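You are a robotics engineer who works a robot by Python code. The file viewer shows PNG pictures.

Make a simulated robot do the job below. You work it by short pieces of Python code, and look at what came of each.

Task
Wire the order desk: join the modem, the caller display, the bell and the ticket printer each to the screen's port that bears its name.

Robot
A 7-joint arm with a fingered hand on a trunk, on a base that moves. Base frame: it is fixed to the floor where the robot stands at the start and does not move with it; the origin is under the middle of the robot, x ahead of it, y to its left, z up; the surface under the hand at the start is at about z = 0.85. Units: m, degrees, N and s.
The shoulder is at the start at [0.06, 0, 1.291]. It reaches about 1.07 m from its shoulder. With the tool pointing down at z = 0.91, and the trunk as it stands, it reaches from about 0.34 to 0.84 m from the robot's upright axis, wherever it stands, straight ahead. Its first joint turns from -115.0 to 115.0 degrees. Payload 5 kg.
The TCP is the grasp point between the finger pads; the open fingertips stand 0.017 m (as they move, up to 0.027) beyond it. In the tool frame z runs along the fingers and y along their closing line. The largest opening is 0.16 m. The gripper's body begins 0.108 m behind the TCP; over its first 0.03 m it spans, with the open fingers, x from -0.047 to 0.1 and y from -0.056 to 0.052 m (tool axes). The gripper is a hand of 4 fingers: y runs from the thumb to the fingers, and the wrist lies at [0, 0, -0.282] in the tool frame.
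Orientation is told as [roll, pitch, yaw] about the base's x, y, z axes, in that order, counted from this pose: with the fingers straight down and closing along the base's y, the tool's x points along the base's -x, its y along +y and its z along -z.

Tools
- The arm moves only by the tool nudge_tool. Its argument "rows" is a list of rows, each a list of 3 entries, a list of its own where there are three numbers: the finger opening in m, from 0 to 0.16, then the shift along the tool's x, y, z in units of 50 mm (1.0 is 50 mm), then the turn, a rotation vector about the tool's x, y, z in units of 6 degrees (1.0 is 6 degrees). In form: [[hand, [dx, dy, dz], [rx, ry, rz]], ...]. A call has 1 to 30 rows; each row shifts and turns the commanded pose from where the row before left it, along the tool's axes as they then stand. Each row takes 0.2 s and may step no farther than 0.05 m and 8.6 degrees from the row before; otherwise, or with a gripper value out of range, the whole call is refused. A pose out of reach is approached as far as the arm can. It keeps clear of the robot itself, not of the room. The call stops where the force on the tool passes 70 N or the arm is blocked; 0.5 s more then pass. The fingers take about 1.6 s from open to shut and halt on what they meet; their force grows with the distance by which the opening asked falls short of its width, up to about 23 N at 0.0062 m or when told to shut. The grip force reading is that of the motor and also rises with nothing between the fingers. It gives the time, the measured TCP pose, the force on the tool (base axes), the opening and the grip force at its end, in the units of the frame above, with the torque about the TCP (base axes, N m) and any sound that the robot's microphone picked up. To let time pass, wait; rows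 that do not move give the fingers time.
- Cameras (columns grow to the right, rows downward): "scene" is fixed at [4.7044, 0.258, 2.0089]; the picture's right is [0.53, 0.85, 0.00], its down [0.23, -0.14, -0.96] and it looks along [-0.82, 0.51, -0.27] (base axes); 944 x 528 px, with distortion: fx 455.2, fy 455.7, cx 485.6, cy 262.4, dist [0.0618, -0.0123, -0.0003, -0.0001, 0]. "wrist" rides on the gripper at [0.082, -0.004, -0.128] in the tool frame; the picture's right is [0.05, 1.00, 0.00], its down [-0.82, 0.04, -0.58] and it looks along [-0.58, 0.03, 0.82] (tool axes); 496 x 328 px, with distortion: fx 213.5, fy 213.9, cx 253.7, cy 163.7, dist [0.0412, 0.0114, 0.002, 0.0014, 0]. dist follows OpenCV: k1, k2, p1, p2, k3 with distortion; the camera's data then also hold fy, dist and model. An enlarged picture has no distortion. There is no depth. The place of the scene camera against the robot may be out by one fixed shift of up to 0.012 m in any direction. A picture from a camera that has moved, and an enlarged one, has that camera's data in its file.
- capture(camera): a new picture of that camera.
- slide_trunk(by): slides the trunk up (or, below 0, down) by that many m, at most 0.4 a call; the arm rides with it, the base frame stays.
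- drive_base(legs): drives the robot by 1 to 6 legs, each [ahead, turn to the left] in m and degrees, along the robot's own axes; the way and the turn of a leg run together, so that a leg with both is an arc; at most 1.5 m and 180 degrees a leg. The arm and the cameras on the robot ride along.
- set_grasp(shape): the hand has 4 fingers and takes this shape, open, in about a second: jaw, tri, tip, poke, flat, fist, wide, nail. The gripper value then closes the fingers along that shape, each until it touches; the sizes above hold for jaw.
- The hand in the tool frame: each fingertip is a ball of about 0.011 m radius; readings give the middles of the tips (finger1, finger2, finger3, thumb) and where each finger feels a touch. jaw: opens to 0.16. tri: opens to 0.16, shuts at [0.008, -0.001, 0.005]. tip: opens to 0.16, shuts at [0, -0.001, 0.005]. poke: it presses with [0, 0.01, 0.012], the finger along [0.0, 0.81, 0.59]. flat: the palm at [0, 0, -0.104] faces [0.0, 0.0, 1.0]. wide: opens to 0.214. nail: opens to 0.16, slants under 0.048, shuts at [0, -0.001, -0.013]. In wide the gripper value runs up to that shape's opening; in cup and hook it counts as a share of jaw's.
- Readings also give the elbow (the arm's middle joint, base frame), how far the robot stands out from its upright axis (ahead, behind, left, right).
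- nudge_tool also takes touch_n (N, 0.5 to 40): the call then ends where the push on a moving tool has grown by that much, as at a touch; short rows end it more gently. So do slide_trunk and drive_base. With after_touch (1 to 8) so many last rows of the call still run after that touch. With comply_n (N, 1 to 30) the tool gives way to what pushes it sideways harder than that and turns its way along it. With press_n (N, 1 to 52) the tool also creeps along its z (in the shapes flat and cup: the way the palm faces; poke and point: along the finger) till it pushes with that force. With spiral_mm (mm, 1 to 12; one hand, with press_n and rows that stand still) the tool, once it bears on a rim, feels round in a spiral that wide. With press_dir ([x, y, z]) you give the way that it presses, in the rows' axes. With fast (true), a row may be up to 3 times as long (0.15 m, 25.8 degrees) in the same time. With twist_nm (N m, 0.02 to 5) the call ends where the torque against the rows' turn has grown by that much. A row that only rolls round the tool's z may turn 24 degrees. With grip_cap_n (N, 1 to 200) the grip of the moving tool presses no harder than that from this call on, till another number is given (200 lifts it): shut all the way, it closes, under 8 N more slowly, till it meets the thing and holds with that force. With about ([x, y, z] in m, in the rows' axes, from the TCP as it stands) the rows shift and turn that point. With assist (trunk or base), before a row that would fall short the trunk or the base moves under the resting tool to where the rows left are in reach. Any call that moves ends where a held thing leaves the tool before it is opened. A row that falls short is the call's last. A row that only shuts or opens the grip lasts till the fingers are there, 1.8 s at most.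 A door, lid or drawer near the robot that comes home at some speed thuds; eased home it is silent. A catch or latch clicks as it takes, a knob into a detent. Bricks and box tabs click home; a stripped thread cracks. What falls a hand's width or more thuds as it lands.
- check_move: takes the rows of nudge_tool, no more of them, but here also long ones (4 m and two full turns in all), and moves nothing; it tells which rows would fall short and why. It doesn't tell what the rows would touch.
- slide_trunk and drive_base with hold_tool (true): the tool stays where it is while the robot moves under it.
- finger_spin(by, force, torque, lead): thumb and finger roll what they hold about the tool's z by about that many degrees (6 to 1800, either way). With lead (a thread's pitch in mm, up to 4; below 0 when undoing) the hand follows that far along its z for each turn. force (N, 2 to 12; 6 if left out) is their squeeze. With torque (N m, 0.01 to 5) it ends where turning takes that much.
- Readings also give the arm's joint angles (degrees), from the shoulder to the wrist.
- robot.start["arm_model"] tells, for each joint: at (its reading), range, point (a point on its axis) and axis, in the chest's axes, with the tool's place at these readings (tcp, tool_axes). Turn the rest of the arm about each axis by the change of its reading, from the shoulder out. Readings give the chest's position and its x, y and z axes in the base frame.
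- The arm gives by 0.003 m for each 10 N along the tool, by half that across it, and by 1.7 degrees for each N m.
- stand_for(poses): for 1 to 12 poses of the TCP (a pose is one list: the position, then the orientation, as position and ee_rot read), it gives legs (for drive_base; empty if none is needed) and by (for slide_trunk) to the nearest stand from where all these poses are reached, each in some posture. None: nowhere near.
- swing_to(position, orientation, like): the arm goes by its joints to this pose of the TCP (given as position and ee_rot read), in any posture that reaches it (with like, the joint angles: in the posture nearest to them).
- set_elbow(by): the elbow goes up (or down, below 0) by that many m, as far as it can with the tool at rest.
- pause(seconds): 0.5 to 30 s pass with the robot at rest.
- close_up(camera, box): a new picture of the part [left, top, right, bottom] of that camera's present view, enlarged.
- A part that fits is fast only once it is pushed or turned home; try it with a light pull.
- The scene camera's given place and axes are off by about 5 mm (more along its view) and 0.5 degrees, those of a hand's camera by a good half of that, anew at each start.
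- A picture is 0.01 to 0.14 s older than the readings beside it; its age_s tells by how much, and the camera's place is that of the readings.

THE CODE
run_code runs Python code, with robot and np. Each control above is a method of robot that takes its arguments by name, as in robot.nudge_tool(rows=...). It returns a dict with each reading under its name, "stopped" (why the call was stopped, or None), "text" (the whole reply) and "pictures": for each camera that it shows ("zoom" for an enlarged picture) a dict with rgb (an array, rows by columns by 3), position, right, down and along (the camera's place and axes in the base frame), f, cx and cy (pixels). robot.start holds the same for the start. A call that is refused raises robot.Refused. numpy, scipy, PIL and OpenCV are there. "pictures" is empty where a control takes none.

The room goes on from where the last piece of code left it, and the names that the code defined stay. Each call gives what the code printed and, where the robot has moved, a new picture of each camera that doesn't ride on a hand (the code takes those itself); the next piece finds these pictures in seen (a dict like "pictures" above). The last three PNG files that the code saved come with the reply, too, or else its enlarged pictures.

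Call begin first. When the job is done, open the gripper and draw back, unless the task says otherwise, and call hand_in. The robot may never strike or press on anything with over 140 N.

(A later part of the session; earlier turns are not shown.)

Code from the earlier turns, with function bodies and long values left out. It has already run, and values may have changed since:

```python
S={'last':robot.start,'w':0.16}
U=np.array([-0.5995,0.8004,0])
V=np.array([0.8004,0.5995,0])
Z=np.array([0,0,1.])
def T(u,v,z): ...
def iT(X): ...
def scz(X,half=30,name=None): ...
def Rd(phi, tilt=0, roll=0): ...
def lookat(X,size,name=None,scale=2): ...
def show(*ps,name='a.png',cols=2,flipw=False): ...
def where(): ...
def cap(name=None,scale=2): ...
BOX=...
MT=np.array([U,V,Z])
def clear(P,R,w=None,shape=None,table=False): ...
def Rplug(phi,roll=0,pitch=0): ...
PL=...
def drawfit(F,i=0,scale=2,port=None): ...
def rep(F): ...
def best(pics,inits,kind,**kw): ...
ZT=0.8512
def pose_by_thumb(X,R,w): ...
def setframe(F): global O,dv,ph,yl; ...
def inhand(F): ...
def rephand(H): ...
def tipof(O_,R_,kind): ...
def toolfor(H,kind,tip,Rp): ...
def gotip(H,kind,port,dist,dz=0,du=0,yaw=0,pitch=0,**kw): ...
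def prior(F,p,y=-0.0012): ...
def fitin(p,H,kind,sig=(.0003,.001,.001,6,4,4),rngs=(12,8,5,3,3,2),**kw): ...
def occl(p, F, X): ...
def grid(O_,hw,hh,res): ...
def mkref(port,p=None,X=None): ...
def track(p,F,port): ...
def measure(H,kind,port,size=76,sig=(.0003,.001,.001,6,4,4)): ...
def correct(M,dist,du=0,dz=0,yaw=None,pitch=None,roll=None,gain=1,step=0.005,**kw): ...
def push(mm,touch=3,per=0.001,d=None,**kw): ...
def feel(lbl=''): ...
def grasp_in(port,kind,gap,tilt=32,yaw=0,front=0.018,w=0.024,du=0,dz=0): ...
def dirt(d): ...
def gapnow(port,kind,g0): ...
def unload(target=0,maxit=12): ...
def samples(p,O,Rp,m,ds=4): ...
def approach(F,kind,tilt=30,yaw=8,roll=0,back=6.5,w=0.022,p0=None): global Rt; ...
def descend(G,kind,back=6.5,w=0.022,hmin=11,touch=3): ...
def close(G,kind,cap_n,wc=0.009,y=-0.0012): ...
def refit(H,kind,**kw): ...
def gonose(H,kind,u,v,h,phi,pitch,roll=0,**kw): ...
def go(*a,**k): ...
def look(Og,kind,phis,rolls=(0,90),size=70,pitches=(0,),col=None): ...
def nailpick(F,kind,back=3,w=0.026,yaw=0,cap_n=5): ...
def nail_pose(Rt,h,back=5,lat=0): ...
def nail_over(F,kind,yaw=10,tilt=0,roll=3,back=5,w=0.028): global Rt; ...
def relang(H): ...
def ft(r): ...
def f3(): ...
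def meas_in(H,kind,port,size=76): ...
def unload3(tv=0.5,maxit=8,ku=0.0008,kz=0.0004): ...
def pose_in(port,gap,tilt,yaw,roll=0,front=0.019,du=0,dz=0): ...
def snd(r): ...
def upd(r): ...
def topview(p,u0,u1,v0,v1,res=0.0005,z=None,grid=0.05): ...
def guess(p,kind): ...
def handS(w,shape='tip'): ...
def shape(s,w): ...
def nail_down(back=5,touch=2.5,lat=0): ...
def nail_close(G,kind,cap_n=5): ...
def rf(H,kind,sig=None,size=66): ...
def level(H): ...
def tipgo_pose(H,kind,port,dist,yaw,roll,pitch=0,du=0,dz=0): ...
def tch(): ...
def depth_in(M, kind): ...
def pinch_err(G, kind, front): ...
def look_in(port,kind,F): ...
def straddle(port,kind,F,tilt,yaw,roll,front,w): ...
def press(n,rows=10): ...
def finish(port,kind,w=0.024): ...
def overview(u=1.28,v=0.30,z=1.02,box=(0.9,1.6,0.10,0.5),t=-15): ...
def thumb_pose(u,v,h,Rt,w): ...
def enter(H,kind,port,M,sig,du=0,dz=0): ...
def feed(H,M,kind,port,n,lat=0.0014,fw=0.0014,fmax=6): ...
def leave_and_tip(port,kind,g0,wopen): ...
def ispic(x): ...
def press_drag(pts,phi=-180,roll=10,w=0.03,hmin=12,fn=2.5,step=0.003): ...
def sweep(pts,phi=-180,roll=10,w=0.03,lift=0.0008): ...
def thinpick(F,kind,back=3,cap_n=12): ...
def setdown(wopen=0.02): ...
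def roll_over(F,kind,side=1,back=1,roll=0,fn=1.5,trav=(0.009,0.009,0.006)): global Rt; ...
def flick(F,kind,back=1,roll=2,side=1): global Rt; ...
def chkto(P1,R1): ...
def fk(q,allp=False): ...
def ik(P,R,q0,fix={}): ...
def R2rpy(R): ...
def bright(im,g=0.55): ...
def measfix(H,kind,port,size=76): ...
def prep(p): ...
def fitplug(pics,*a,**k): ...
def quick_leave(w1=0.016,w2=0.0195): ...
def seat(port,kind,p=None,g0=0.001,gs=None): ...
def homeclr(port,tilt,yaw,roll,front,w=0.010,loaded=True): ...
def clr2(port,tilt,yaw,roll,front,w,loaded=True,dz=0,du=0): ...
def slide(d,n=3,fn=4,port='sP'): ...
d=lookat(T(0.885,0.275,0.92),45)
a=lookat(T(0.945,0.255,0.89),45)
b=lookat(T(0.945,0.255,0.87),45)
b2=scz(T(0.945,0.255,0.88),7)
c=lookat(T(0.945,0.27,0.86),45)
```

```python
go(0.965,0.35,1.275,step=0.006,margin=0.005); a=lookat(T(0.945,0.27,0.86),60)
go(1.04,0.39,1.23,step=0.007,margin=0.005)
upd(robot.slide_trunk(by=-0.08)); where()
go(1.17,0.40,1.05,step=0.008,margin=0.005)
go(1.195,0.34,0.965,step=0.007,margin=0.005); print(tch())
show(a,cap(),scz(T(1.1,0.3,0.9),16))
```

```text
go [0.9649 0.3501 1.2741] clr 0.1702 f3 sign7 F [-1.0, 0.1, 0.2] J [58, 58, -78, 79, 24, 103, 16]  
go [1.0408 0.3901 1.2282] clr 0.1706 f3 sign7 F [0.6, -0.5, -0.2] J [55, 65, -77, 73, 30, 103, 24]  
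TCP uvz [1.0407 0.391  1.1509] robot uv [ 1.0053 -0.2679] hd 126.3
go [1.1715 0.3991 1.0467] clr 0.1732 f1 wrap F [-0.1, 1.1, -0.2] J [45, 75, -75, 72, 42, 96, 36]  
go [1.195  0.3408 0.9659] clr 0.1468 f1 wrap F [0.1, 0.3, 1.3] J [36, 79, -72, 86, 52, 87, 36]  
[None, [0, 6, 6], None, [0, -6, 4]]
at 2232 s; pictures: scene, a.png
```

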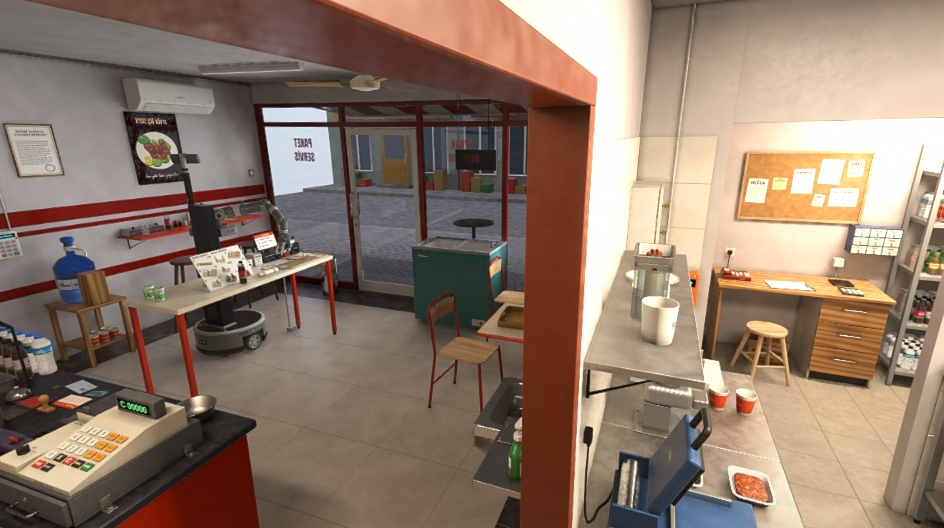

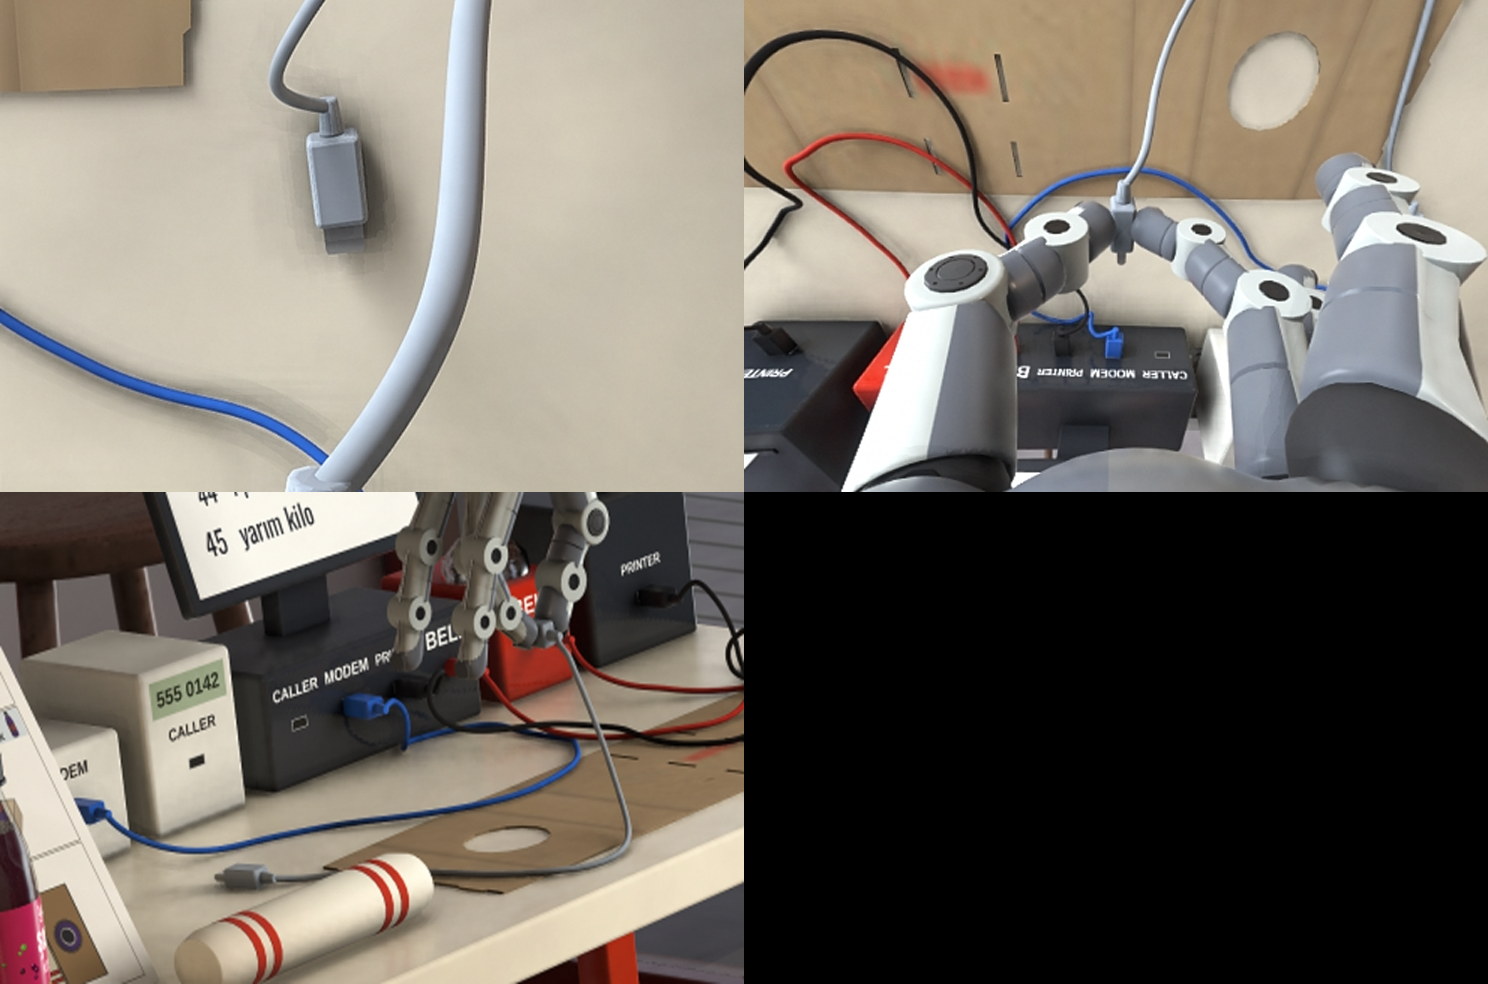

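```python
go(1.17,0.29,0.915,Rd(-180,0,6),step=0.006,ang=2,margin=0.003)
go(1.162,0.262,0.882,step=0.005,margin=0.003)
setdown(0.03)
upd(robot.pause(seconds=1))
def lookg(Og,phis,rolls,size=70,dus=(-0.004,0,0.004),dvs=(-0.004,0,0.004)):
    upd(robot.pause(seconds=0.5)); p=lookat(Og,size)
    F=best([p],[(T(iT(Og)[0]+du,iT(Og)[1]+dv_,ZT+(0.006 if ro==0 else 0.008)),Rplug(a,ro)) for a in phis for ro in rolls for du in dus for dv_ in dvs],'grey',sig=(.004,.004,.002,20,12,20)); rep(F); return F
F=lookg(T(1.164,0.259,ZT+0.008),(-180,),(90,105))
show(drawfit(F),cap())
```

```text
go [1.1714 0.2914 0.9126] clr 0.0993 f3 caller F [0.8, 0.2, -0.4] J [30, 83, -71, 95, 56, 80, 36]  
go [1.1608 0.2608 0.8833] clr 0.0693 thumb plug_sM F [-0.6, -0.3, 0.2] J [28, 84, -69, 101, 62, 76, 33]  
down [1.1608 0.2636 0.8709] [-0.5, 0.3, 1.0] [None, [0, 6, 6], None, [0, -6, 4]]
O [1.1591 0.2583 0.8519] phi,pitch(down+),roll [-162.    -6.2  120.1] score 0.73 sd [0.32 0.66 0.12] [0.9 0.6 1.3]
at 2247 s; pictures: scene, a.png
```

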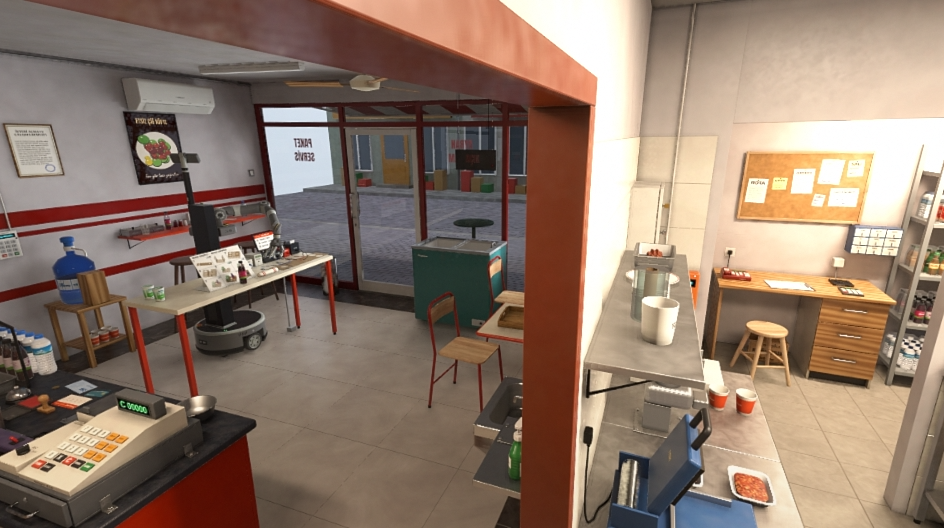

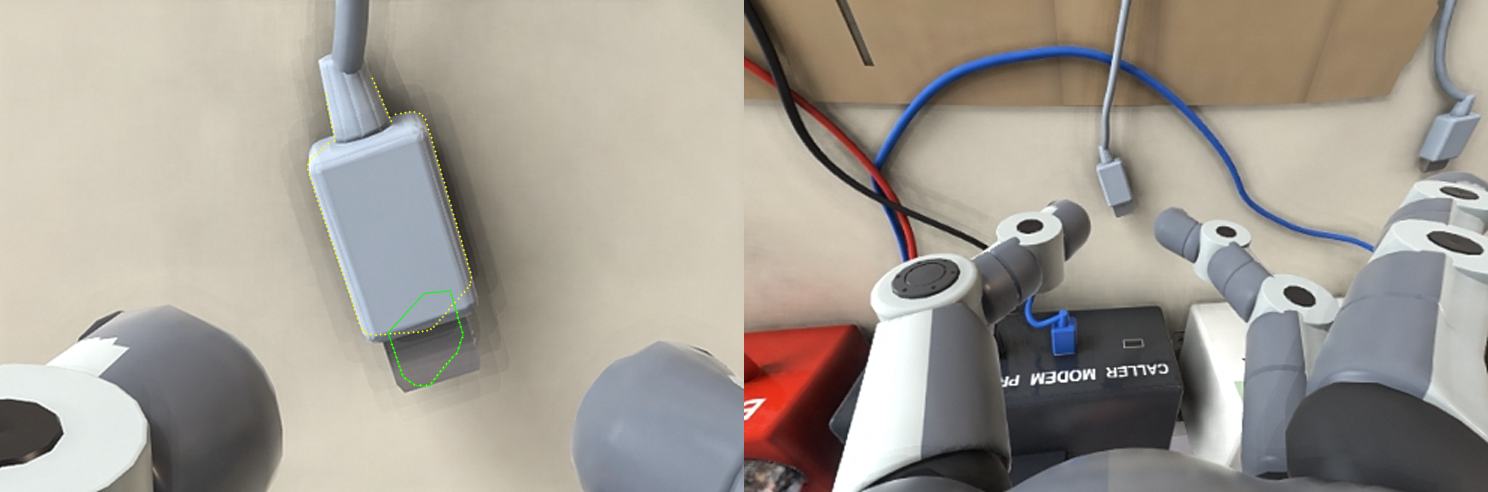

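```python
import inspect
F=lookg(T(1.160,0.260,ZT+0.006),(-162,),(0,))
print(BOX)
```

```text
O [1.1595 0.2599 0.8551] phi,pitch(down+),roll [-161.1  -19.7    7.4] score 0.91 sd [0.25 0.04 0.48] [0.8 0.8 0.2]
{'modem': [0.885, 0.98, 0.03, 0.1485, 0.85, 0.927], 'ant1': [0.973, 0.984, 0.03, 0.045, 0.9, 1.04], 'ant2': [0.883, 0.894, 0.03, 0.048, 0.9, 1.04], 'caller': [1.008, 1.091, 0.03, 0.1485, 0.85, 0.962], 'sbase': [1.117, 1.327, 0.03, 0.1485, 0.85, 0.93], 'bell': [1.35, 1.422, 0.04, 0.1485, 0.85, 0.931], 'printer': [1.447, 1.558, 0.03, 0.1485, 0.85, 0.963], 'paper': [1.46, 1.54, 0.06, 0.1, 0.95, 1.0], 'scr1': [1.105, 1.345, 0.07, 0.11, 0.94, 1.03], 'scr2': [1.105, 1.345, 0.03, 0.085, 1.03, 1.11], 'bottle': [0.572, 0.628, 0.432, 0.488, 0.85, 1.04], 'wrap': [0.758, 0.962, 0.42, 0.47, 0.85, 0.9], 'cup1': [0.066, 0.14, 0.087, 0.161, 0.85, 0.955], 'cup2': [0.063, 0.137, 0.202, 0.276, 0.85, 0.955], 'sign0': [0.345, 0.782, 0.38224, 0.40800000000000003, 0.85, 0.8835], 'sign1': [0.345, 0.782, 0.36348, 0.38924000000000003, 0.8835, 0.9169999999999999], 'sign2': [0.345, 0.782, 0.34472, 0.37048, 0.917, 0.9505], 'sign3': [0.345, 0.782, 0.32596, 0.35172000000000003, 0.9505, 0.984], 'sign4': [0.345, 0.782, 0.3072, 0.33296000000000003, 0.984, 1.0175], 'sign5': [0.345, 0.782, 0.2884399999999999, 0.3142, 1.0175, 1.0510000000000002], 'sign6': [0.345, 0.782, 0.26968, 0.29544000000000004, 1.051, 1.0845], 'sign7': [0.345, 0.782, 0.2509199999999999, 0.27668, 1.0845, 1.118], 'rib0_0.42': [0.417, 0.433, 0.215, 0.4, 0.85, 0.885], 'rib0_0.69': [0.6819999999999999, 0.698, 0.215, 0.4, 0.85, 0.885], 'rib1_0.42': [0.417, 0.433, 0.227, 0.38, 0.885, 0.92], 'rib1_0.69': [0.6819999999999999, 0.698, 0.227, 0.38, 0.885, 0.92], 'rib2_0.42': [0.417, 0.433, 0.239, 0.36000000000000004, 0.9199999999999999, 0.955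], 'rib2_0.69': [0.6819999999999999, 0.698, 0.239, 0.36000000000000004, 0.9199999999999999, 0.955], 'rib3_0.42': [0.417, 0.433, 0.251, 0.34, 0.955, 0.99], 'rib3_0.69': [0.6819999999999999, 0.698, 0.251, 0.34, 0.955, 0.99], 'rib4_0.42': [0.417, 0.433, 0.263, 0.32, 0.99, 1.025], 'rib4_0.69': [0.6819999999999999, 0.698, 0.263, 0.32, 0.99, 1.025], 'rib5_0.42': [0.417, 0.433, 0.275, 0.30000000000000004, 1.025, 1.0599999999999998], 'rib5_0.69': [0.6819999999999999, 0.698, 0.275, 0.30000000000000004, 1.025, 1.0599999999999998], 'plug_modem': [0.9248999999999999, 0.9409, 0.148, 0.183, 0.885, 0.897], 'plug_sM': [1.1876, 1.2036, 0.148, 0.178, 0.885, 0.897], 'dome': [1.353, 1.419, 0.06, 0.14, 0.93, 0.968], 'signbase': [0.35, 0.782, 0.212, 0.41, 0.85, 0.854], 'plug_sB': [np.float64(1.289285619908834), np.float64(1.3011856199088339), 0.148, 0.178, 0.885, 0.897], 'plug_bell': [np.float64(1.3793559779525), np.float64(1.3912559779524998), 0.148, 0.178, 0.885, 0.897], 'plug_sP': [np.float64(1.2374875203685363), np.float64(1.2534875203685363), 0.148, 0.178, 0.885, 0.897], 'plug_printer': [1.4948, 1.5108, 0.148, 0.178, 0.885, 0.897]}
at 2248 s; pictures: scene, 2510_zoom.png
```

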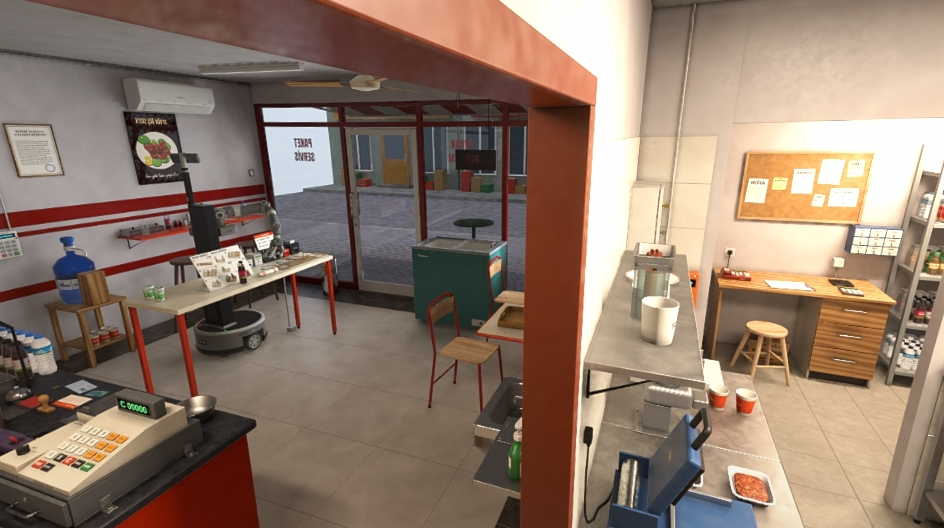

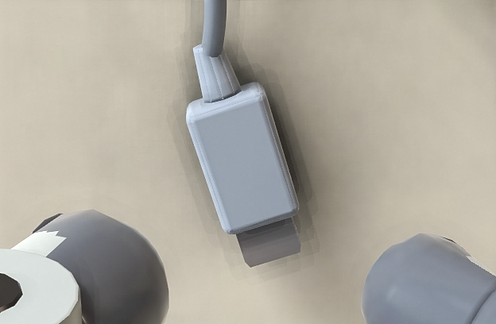

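```python
F0=F
go(1.16,0.27,0.96,Rd(-180,0,0),w=0.03)
shape('nail',0.03)
go(1.158,0.262,0.915,Rd(-150,12,0),margin=0.003,ang=5)
upd(robot.pause(seconds=0.5)); p2=lookat(F0['O'],66)
F=best([F0['pics'][0],p2],[(T(1.160+du,0.260+dv_,ZT+0.006),Rplug(a,0)) for a in(-162,-166) for du in(-.002,0,.002) for dv_ in(-.003,0,.003)],'grey',sig=(.004,.004,.002,20,8,15)); rep(F)
show([drawfit(F)]) if False else None
```

```text
go [1.1584 0.2722 0.9619] clr 0.0709 f3 caller F [-0.3, -0.3, 0.5] J [31, 75, -72, 102, 55, 82, 26]  
nail 0.0305
go [1.1588 0.2621 0.9151] clr 0.0543 thumb plug_sM F [0.1, -0.4, 0.0] J [37, 77, -63, 91, 41, 82, 9]  
O [1.1597 0.2619 0.86  ] phi,pitch(down+),roll [-161.5   -8.4    1.4] score 0.85 sd [0.46 0.42 0.52] [0.4 0.4 0.1]
at 2255 s; pictures: scene, 2517_zoom.png
```

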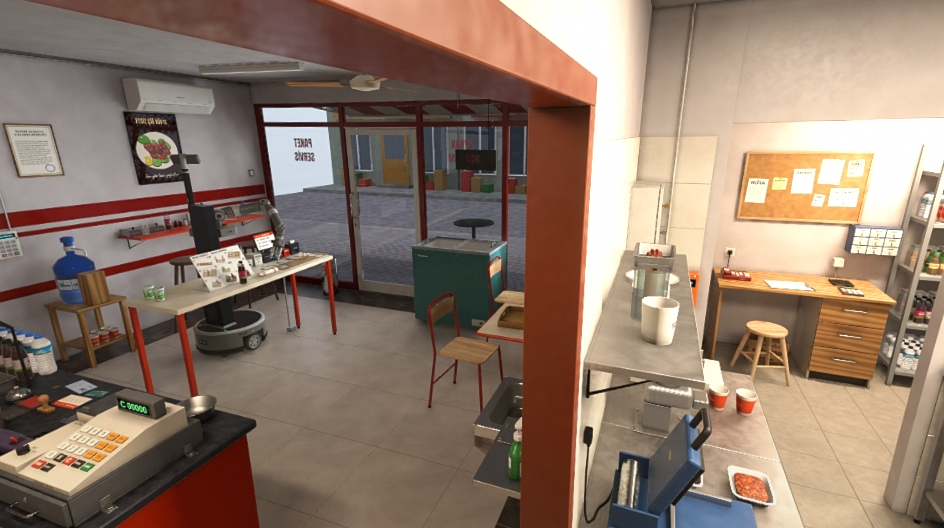

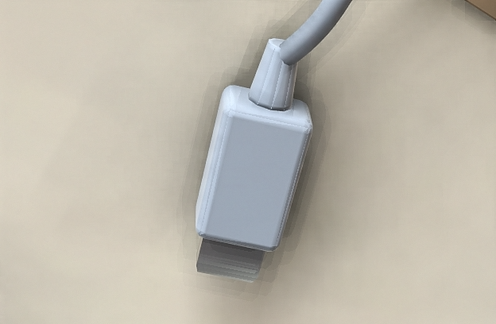

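```python
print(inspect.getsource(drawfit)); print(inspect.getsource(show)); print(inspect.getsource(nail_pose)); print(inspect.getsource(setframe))
im=drawfit(F)
show(im) if isinstance(im,list) else show([im])
```

```text
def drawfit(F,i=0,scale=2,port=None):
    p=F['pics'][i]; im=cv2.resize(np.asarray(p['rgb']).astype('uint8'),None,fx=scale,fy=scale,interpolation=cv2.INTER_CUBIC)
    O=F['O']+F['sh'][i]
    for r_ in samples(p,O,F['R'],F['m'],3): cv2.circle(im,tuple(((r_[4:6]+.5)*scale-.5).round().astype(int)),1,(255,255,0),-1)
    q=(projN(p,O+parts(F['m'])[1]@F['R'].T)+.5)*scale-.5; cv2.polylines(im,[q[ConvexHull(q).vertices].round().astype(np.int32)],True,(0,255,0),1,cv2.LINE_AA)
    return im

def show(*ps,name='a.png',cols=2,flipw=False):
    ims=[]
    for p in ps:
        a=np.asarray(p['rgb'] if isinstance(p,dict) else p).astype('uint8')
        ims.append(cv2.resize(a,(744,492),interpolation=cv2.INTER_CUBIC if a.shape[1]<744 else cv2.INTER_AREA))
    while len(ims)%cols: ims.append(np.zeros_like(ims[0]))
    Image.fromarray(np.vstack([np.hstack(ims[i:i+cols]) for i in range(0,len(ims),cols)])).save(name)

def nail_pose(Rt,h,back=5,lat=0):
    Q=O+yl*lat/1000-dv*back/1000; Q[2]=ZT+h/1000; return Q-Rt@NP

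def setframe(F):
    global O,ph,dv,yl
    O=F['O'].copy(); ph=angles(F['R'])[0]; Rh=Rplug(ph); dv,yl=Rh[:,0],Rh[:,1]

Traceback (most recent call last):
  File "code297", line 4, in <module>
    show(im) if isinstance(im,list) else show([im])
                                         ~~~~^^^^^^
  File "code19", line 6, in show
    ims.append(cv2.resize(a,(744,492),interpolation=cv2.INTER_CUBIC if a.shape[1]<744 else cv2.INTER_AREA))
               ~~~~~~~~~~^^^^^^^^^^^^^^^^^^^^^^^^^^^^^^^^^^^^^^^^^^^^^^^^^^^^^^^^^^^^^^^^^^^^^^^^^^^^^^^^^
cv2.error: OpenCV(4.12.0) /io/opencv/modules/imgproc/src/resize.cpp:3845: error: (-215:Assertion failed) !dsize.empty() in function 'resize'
at 2255 s; pictures: none, as the robot has not moved
```

```python
show(drawfit(F,0),drawfit(F,1))
```

```text
at 2255 s; pictures: a.png
```

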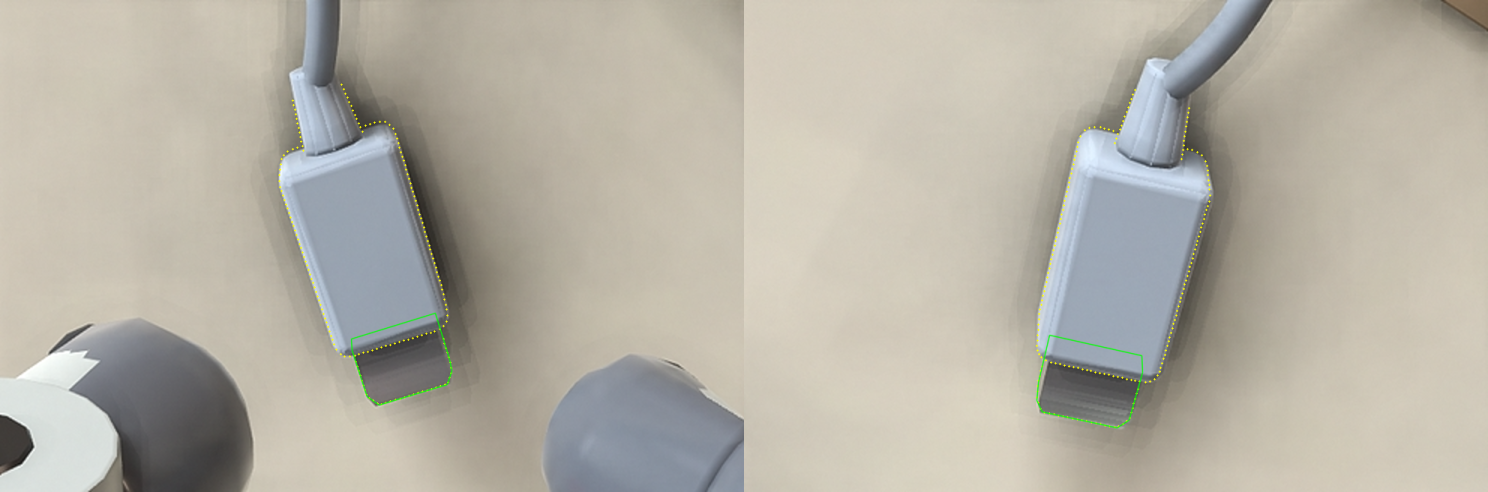

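```python
G=nail_over(F,'grey',yaw=12,tilt=17,roll=6.5,back=8.5,w=0.027)
show(drawfit(G,0),drawfit(G,1))
print(ft(S['last']))
```

```text
go [1.1573 0.2663 0.878 ] clr 0.0439 thumb plug_sP F [0.7, -1.2, -0.2] J [35, 85, -65, 85, 39, 83, 16]  
O [1.1569 0.2587 0.8537] phi,pitch(down+),roll [-162.5  -14.4   -4. ] score 0.76 sd [0.46 0.42 0.54] [0.5 0.4 0.2]
w 0.0266 g 0.1 f1 [29.2, 124.3, -15.5] f2 [0.2, 23.0, -12.3] f3 [-29.6, 125.9, -15.1] th [-0.2, -26.5, -14.3]
at 2257 s; pictures: scene, a.png
```

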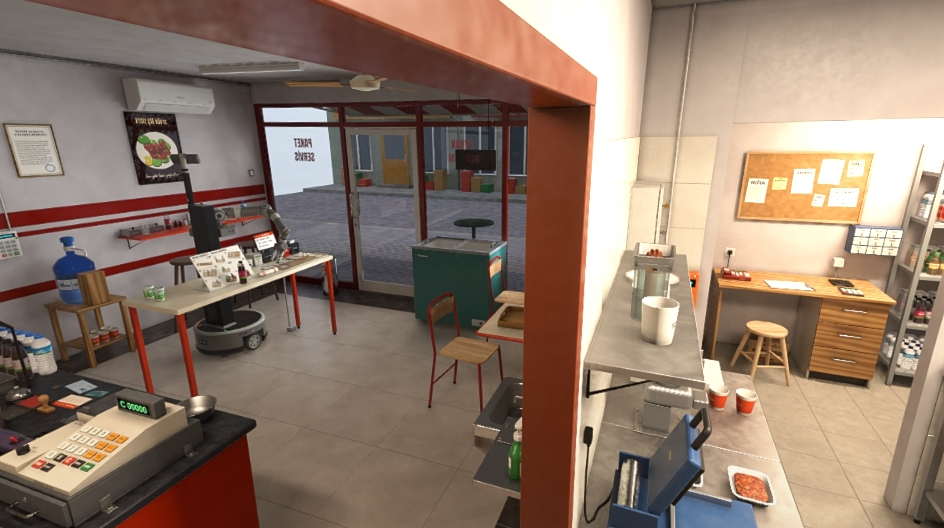

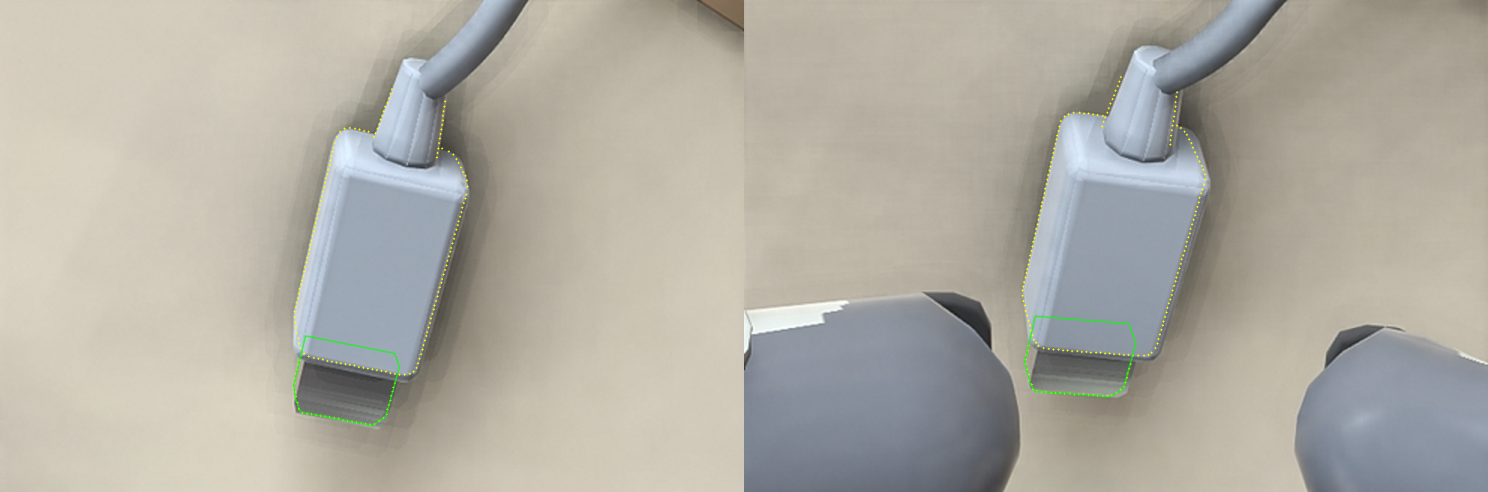

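```python
a3=G['pics'][-1]
G=best([F0['pics'][0],p2,a3],[(F['O']+U*du+V*dv_+Z*dz,Rplug(-162,ro,pi)) for du in(-.0015,0,.0015) for dv_ in(-.002,0) for dz in(-.001,) for ro in(0,4) for pi in(-8,)],'grey',sig=(.003,.003,.001,10,5,8)); rep(G); print(np.round(np.array(G['sh'])@MT.T*1000,1))
G1_=best([a3],[(T(1.1597+du,0.2619+dv_,0.859),Rplug(-162,ro,-8)) for du in(-.003,-.0015,0,.0015,.003) for dv_ in(-.002,0,.002) for ro in(0,4)],'grey',sig=(.003,.003,.0005,10,5,8)); rep(G1_)
show(drawfit(G,2),drawfit(G1_,0))
```

```text
O [1.159  0.2611 0.8575] phi,pitch(down+),roll [-162.4  -11.6   -1.7] score 0.76 sd [0.37 0.35 0.4 ] [0.5 0.4 0.1]
[[ 0.8 -0.6  0.1]
 [-0.   0.2  0. ]
 [-0.8  0.4 -0.5]]
O [1.1596 0.2633 0.8598] phi,pitch(down+),roll [-159.9   -1.3    1. ] score 0.78 sd [0.22 0.06 0.31] [0.5 0.3 0.2]
at 2257 s; pictures: a.png
```

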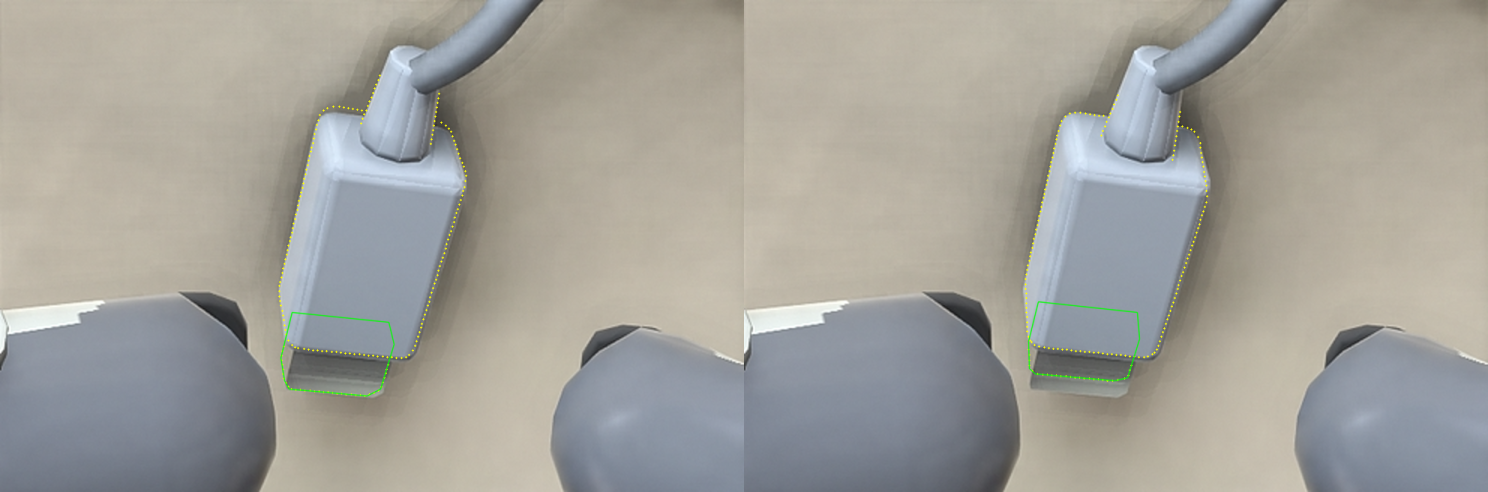

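```python
go(1.158,0.266,0.92,Rd(-150,10,0),w=0.04,margin=0.003,ang=5)
Rs=Rd(-240,20,0)
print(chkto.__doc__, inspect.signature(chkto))
Pw=T(1.16,0.262,0.90)
print([(float(c[0]),c[1],c[2]) for c in clear(Pw,Rs,0.04,'nail',table=True)[:4]])
Rs2=Rd(-100,20,0)
print([(float(c[0]),c[1],c[2]) for c in clear(Pw,Rs2,0.04,'nail',table=True)[:4]])
```

```text
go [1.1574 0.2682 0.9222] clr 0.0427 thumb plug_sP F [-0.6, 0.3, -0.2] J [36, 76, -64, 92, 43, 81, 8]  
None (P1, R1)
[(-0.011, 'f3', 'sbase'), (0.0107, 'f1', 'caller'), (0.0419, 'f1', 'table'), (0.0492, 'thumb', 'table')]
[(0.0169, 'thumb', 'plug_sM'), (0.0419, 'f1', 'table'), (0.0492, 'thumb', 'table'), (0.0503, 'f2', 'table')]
at 2257 s; pictures: scene
```

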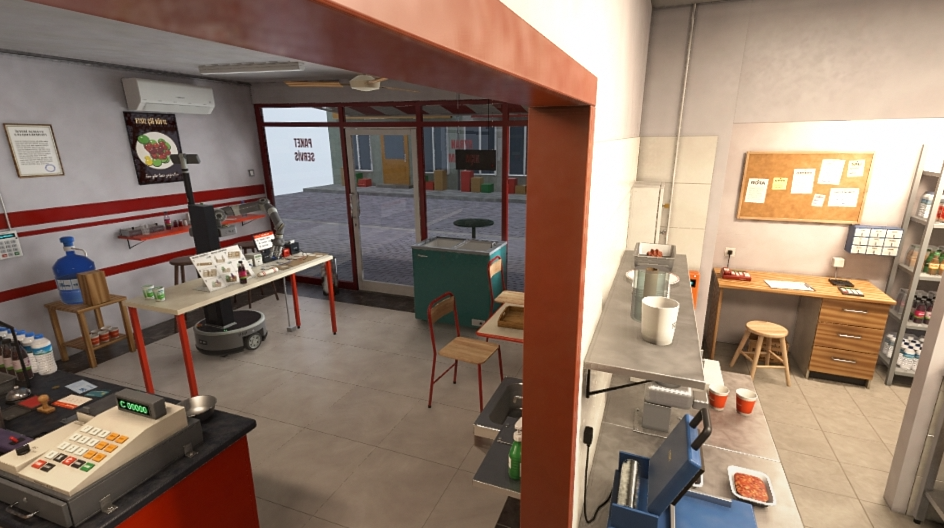

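```python
Rs2=Rd(-90,20,0)
go(1.165,0.272,0.915,Rs2,margin=0.004,ang=6)
upd(robot.pause(seconds=0.5)); p4=lookat(F['O'],60)
print(iT(p4['position']))
show(p4,cols=1)
```

```text
go [1.1675 0.2716 0.9154] clr 0.0308 thumb sbase F [0.1, -0.5, 0.5] J [30, 73, -58, 95, 34, 61, -28]  
[1.289  0.2684 1.008 ]
at 2261 s; pictures: scene, a.png
```

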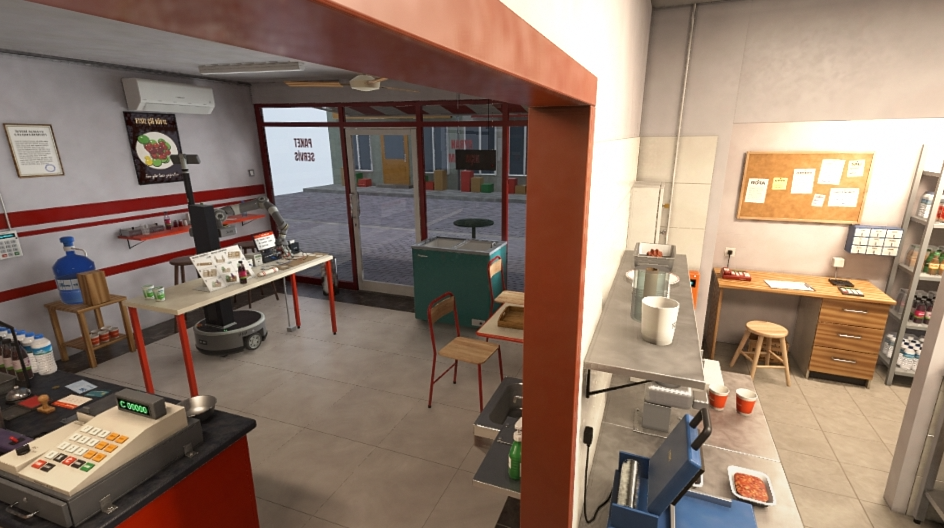

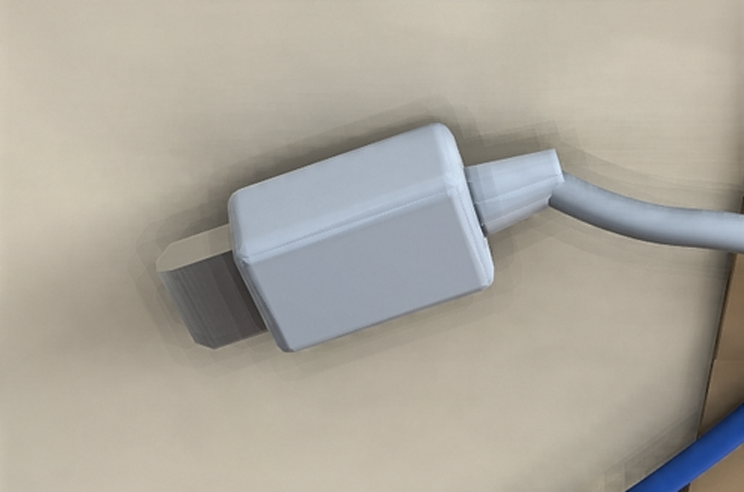

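```python
pics=[F0['pics'][0],p2,a3,p4]
G=best(pics,[(F['O']+U*du+V*dv_+Z*dz,Rplug(-162,ro,pi)) for du in(-.0015,0,.0015) for dv_ in(-.002,0) for dz in(-.002,) for ro in(0,) for pi in(-6,0)],'grey',sig=(.003,.003,.001,10,5,8)); rep(G); print(np.round(np.array(G['sh'])@MT.T*1000,1))
show(*[drawfit(G,i) for i in range(4)])
```

```text
O [1.1588 0.2612 0.8575] phi,pitch(down+),roll [-162.3  -11.    -1.5] score 0.77 sd [0.32 0.3  0.33] [0.4 0.2 0.1]
[[ 1.  -0.7  0.1]
 [ 0.1  0.1  0.1]
 [-0.6  0.3 -0.4]
 [-0.4  0.5 -0. ]]
at 2261 s; pictures: a.png
```

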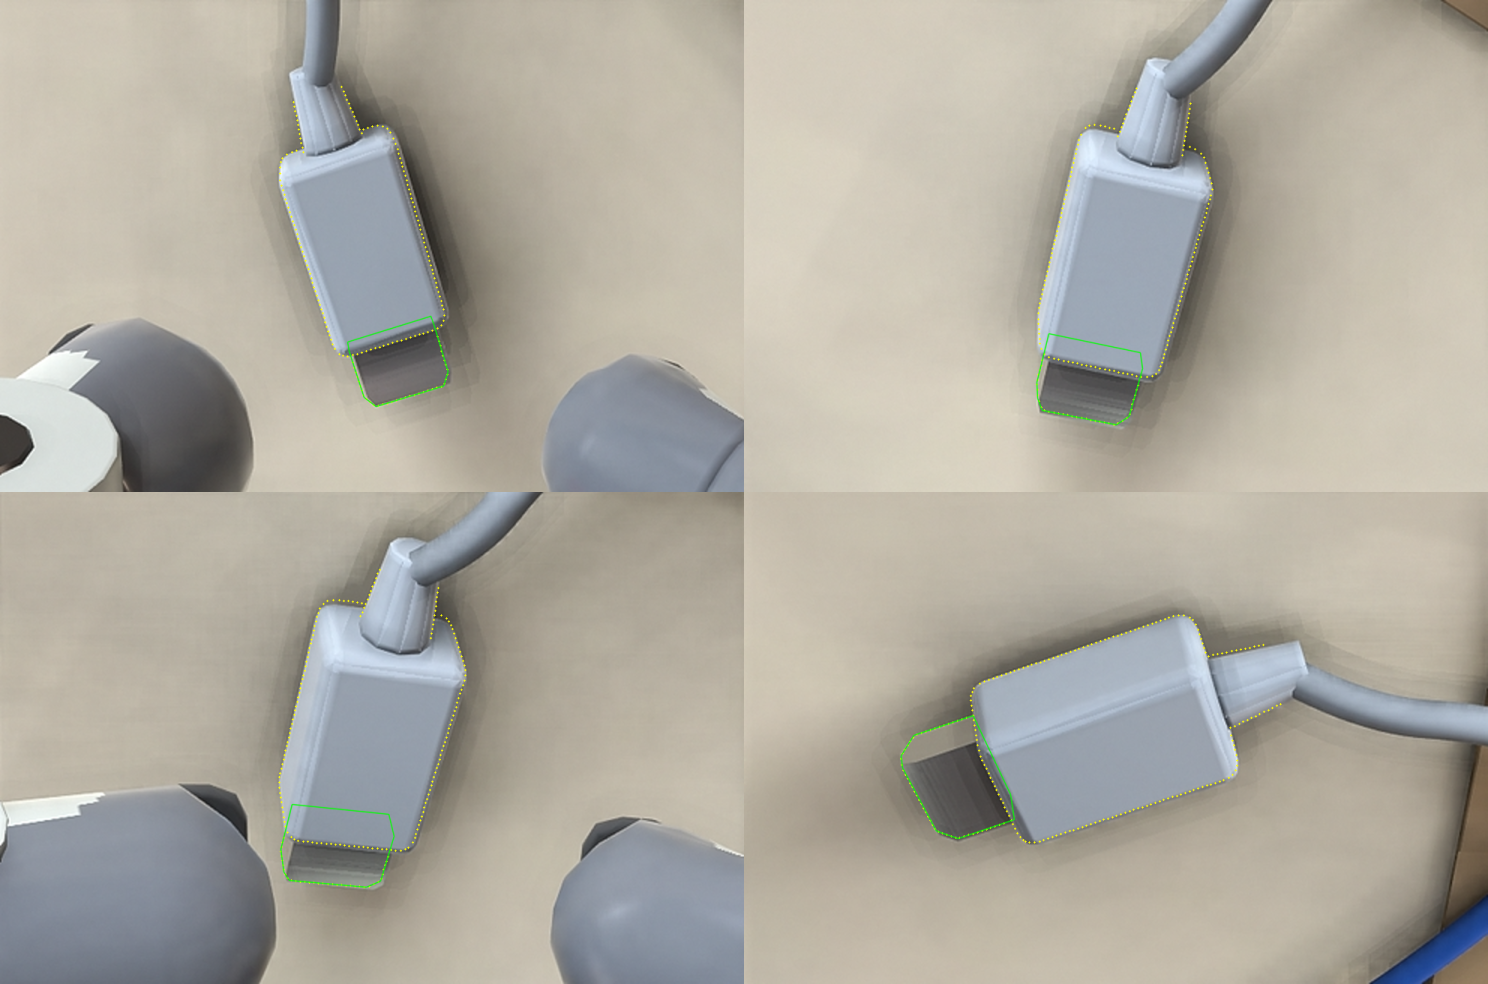

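```python
res=[]
for pi in(0,-5,-10):
  for th in(0.0043,0.006):
    PL['tmp']=dict(PL['grey']); PL['tmp']['th']=th
    Gd=fitplug(pics,T(1.159,0.2615,0.8575),Rplug(-162,0,pi),'tmp',sig=(.003,.003,.001,10,5,8),dims=('L','W','H','tl','tw','th','r0','r1'),rngs=(8,6,5,4,3,3,2,2),sp=0.001)
    rep(Gd); print({k:round(float(v)*1000,2) for k,v in Gd['m'].items()}); res.append(Gd)
Gd=max(res,key=lambda g:g['score']); show(*[drawfit(Gd,i) for i in range(4)]); print(np.round(np.array(Gd['sh'])@MT.T*1000,1))
```

```text
O [1.1592 0.2613 0.8578] phi,pitch(down+),roll [-161.6  -10.     0.8] score 0.81 sd [0.67 0.55 0.79] [0.4 0.2 0.1]
{'L': 25.79, 'W': 16.1, 'H': 10.88, 'tl': 6.96, 'tw': 12.3, 'th': 3.71, 'rl': 9.0, 'r0': 3.92, 'r1': 2.86, 'rb': 1.9, 'tp': 2.1, 'ti': 1.1}
O [1.1592 0.2613 0.8578] phi,pitch(down+),roll [-161.6  -10.     0.8] score 0.81 sd [0.67 0.55 0.79] [0.4 0.2 0.1]
{'L': 25.79, 'W': 16.1, 'H': 10.9, 'tl': 6.85, 'tw': 12.19, 'th': 4.05, 'rl': 9.0, 'r0': 3.92, 'r1': 2.86, 'rb': 1.9, 'tp': 2.1, 'ti': 1.1}
O [1.1589 0.2612 0.8578] phi,pitch(down+),roll [-161.6  -10.2    0.2] score 0.84 sd [0.62 0.54 0.8 ] [0.3 0.2 0.1]
{'L': 25.98, 'W': 16.09, 'H': 11.02, 'tl': 8.96, 'tw': 11.96, 'th': 4.66, 'rl': 9.0, 'r0': 3.92, 'r1': 2.91, 'rb': 1.9, 'tp': 2.1, 'ti': 1.1}
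O [1.1589 0.2612 0.8578] phi,pitch(down+),roll [-161.6  -10.1    0.2] score 0.84 sd [0.62 0.54 0.8 ] [0.3 0.2 0.1]
{'L': 25.99, 'W': 16.08, 'H': 11.04, 'tl': 8.93, 'tw': 11.94, 'th': 4.85, 'rl': 9.0, 'r0': 3.91, 'r1': 2.92, 'rb': 1.9, 'tp': 2.1, 'ti': 1.1}
O [1.1589 0.2612 0.8578] phi,pitch(down+),roll [-161.6  -10.2    0.2] score 0.84 sd [0.58 0.54 0.81] [0.3 0.2 0.1]
{'L': 25.98, 'W': 16.09, 'H': 11.01, 'tl': 8.96, 'tw': 11.95, 'th': 4.66, 'rl': 9.0, 'r0': 3.92, 'r1': 2.91, 'rb': 1.9, 'tp': 2.1, 'ti': 1.1}
O [1.1589 0.2612 0.8578] phi,pitch(down+),roll [-161.6  -10.1    0.2] score 0.84 sd [0.58 0.54 0.81] [0.3 0.2 0.1]
{'L': 25.99, 'W': 16.08, 'H': 11.03, 'tl': 8.93, 'tw': 11.94, 'th': 4.84, 'rl': 9.0, 'r0': 3.91, 'r1': 2.92, 'rb': 1.9, 'tp': 2.1, 'ti': 1.1}
[[ 0.7 -0.3  0.8]
 [-0.3 -0.6 -0.9]
 [-0.7  0.4 -0.3]
 [ 0.3  0.5  0.6]]
at 2261 s; pictures: a.png
```

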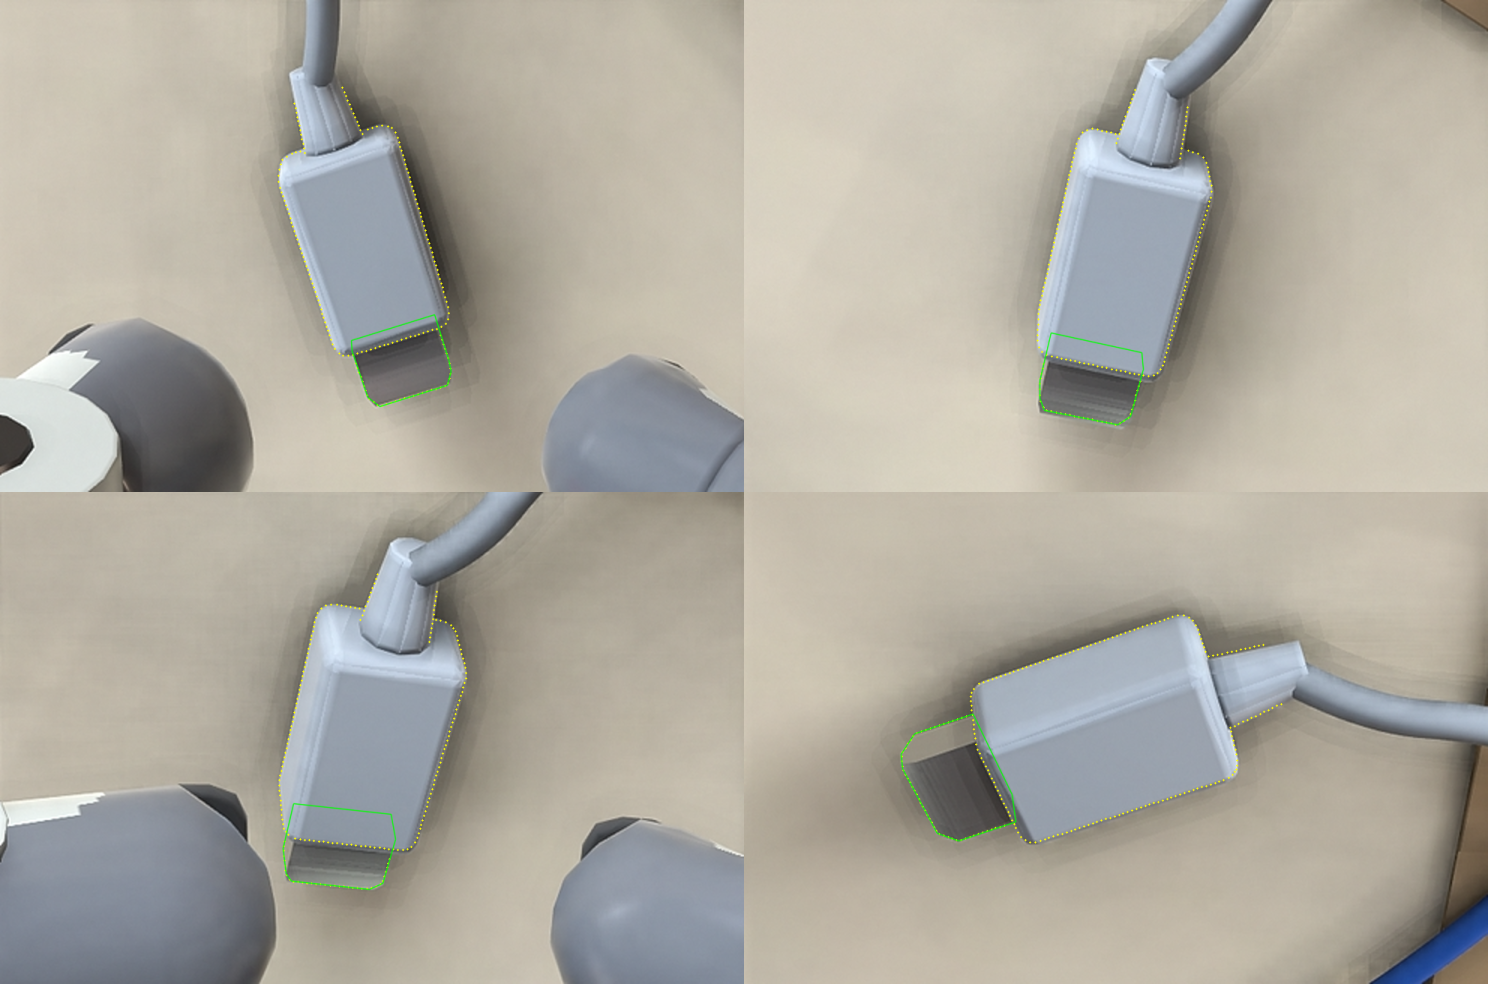

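```python
PL['grey'].update(L=0.026,W=0.016,H=0.011,th=0.0045,r0=0.0039,r1=0.0029)
F=dict(Gd); F['pics']=[p4]
go(1.160,0.268,0.92,Rd(-150,15,3),w=0.03,margin=0.004,ang=6)
G=nail_over(F,'grey',yaw=12,tilt=20,roll=6.5,back=8.5,w=0.027)
show(drawfit(G,0),drawfit(G,1)); print(np.round(np.array(G['sh'])@MT.T*1000,1))
```

```text
go [1.16   0.2664 0.9196] clr 0.0311 thumb sbase F [-0.7, -0.7, 0.2] J [36, 80, -65, 88, 38, 85, 12]  
go [1.1566 0.2688 0.8819] clr 0.0447 thumb plug_sP F [-0.6, -0.6, 0.6] J [37, 86, -65, 81, 35, 88, 17]  
O [1.1594 0.2617 0.8586] phi,pitch(down+),roll [-161.5  -10.1   -0.2] score 0.82 sd [0.43 0.43 0.46] [0.5 0.3 0.2]
[[ 0.1 -0.   0.1]
 [-0.1  0.  -0.1]]
at 2265 s; pictures: scene, a.png
```

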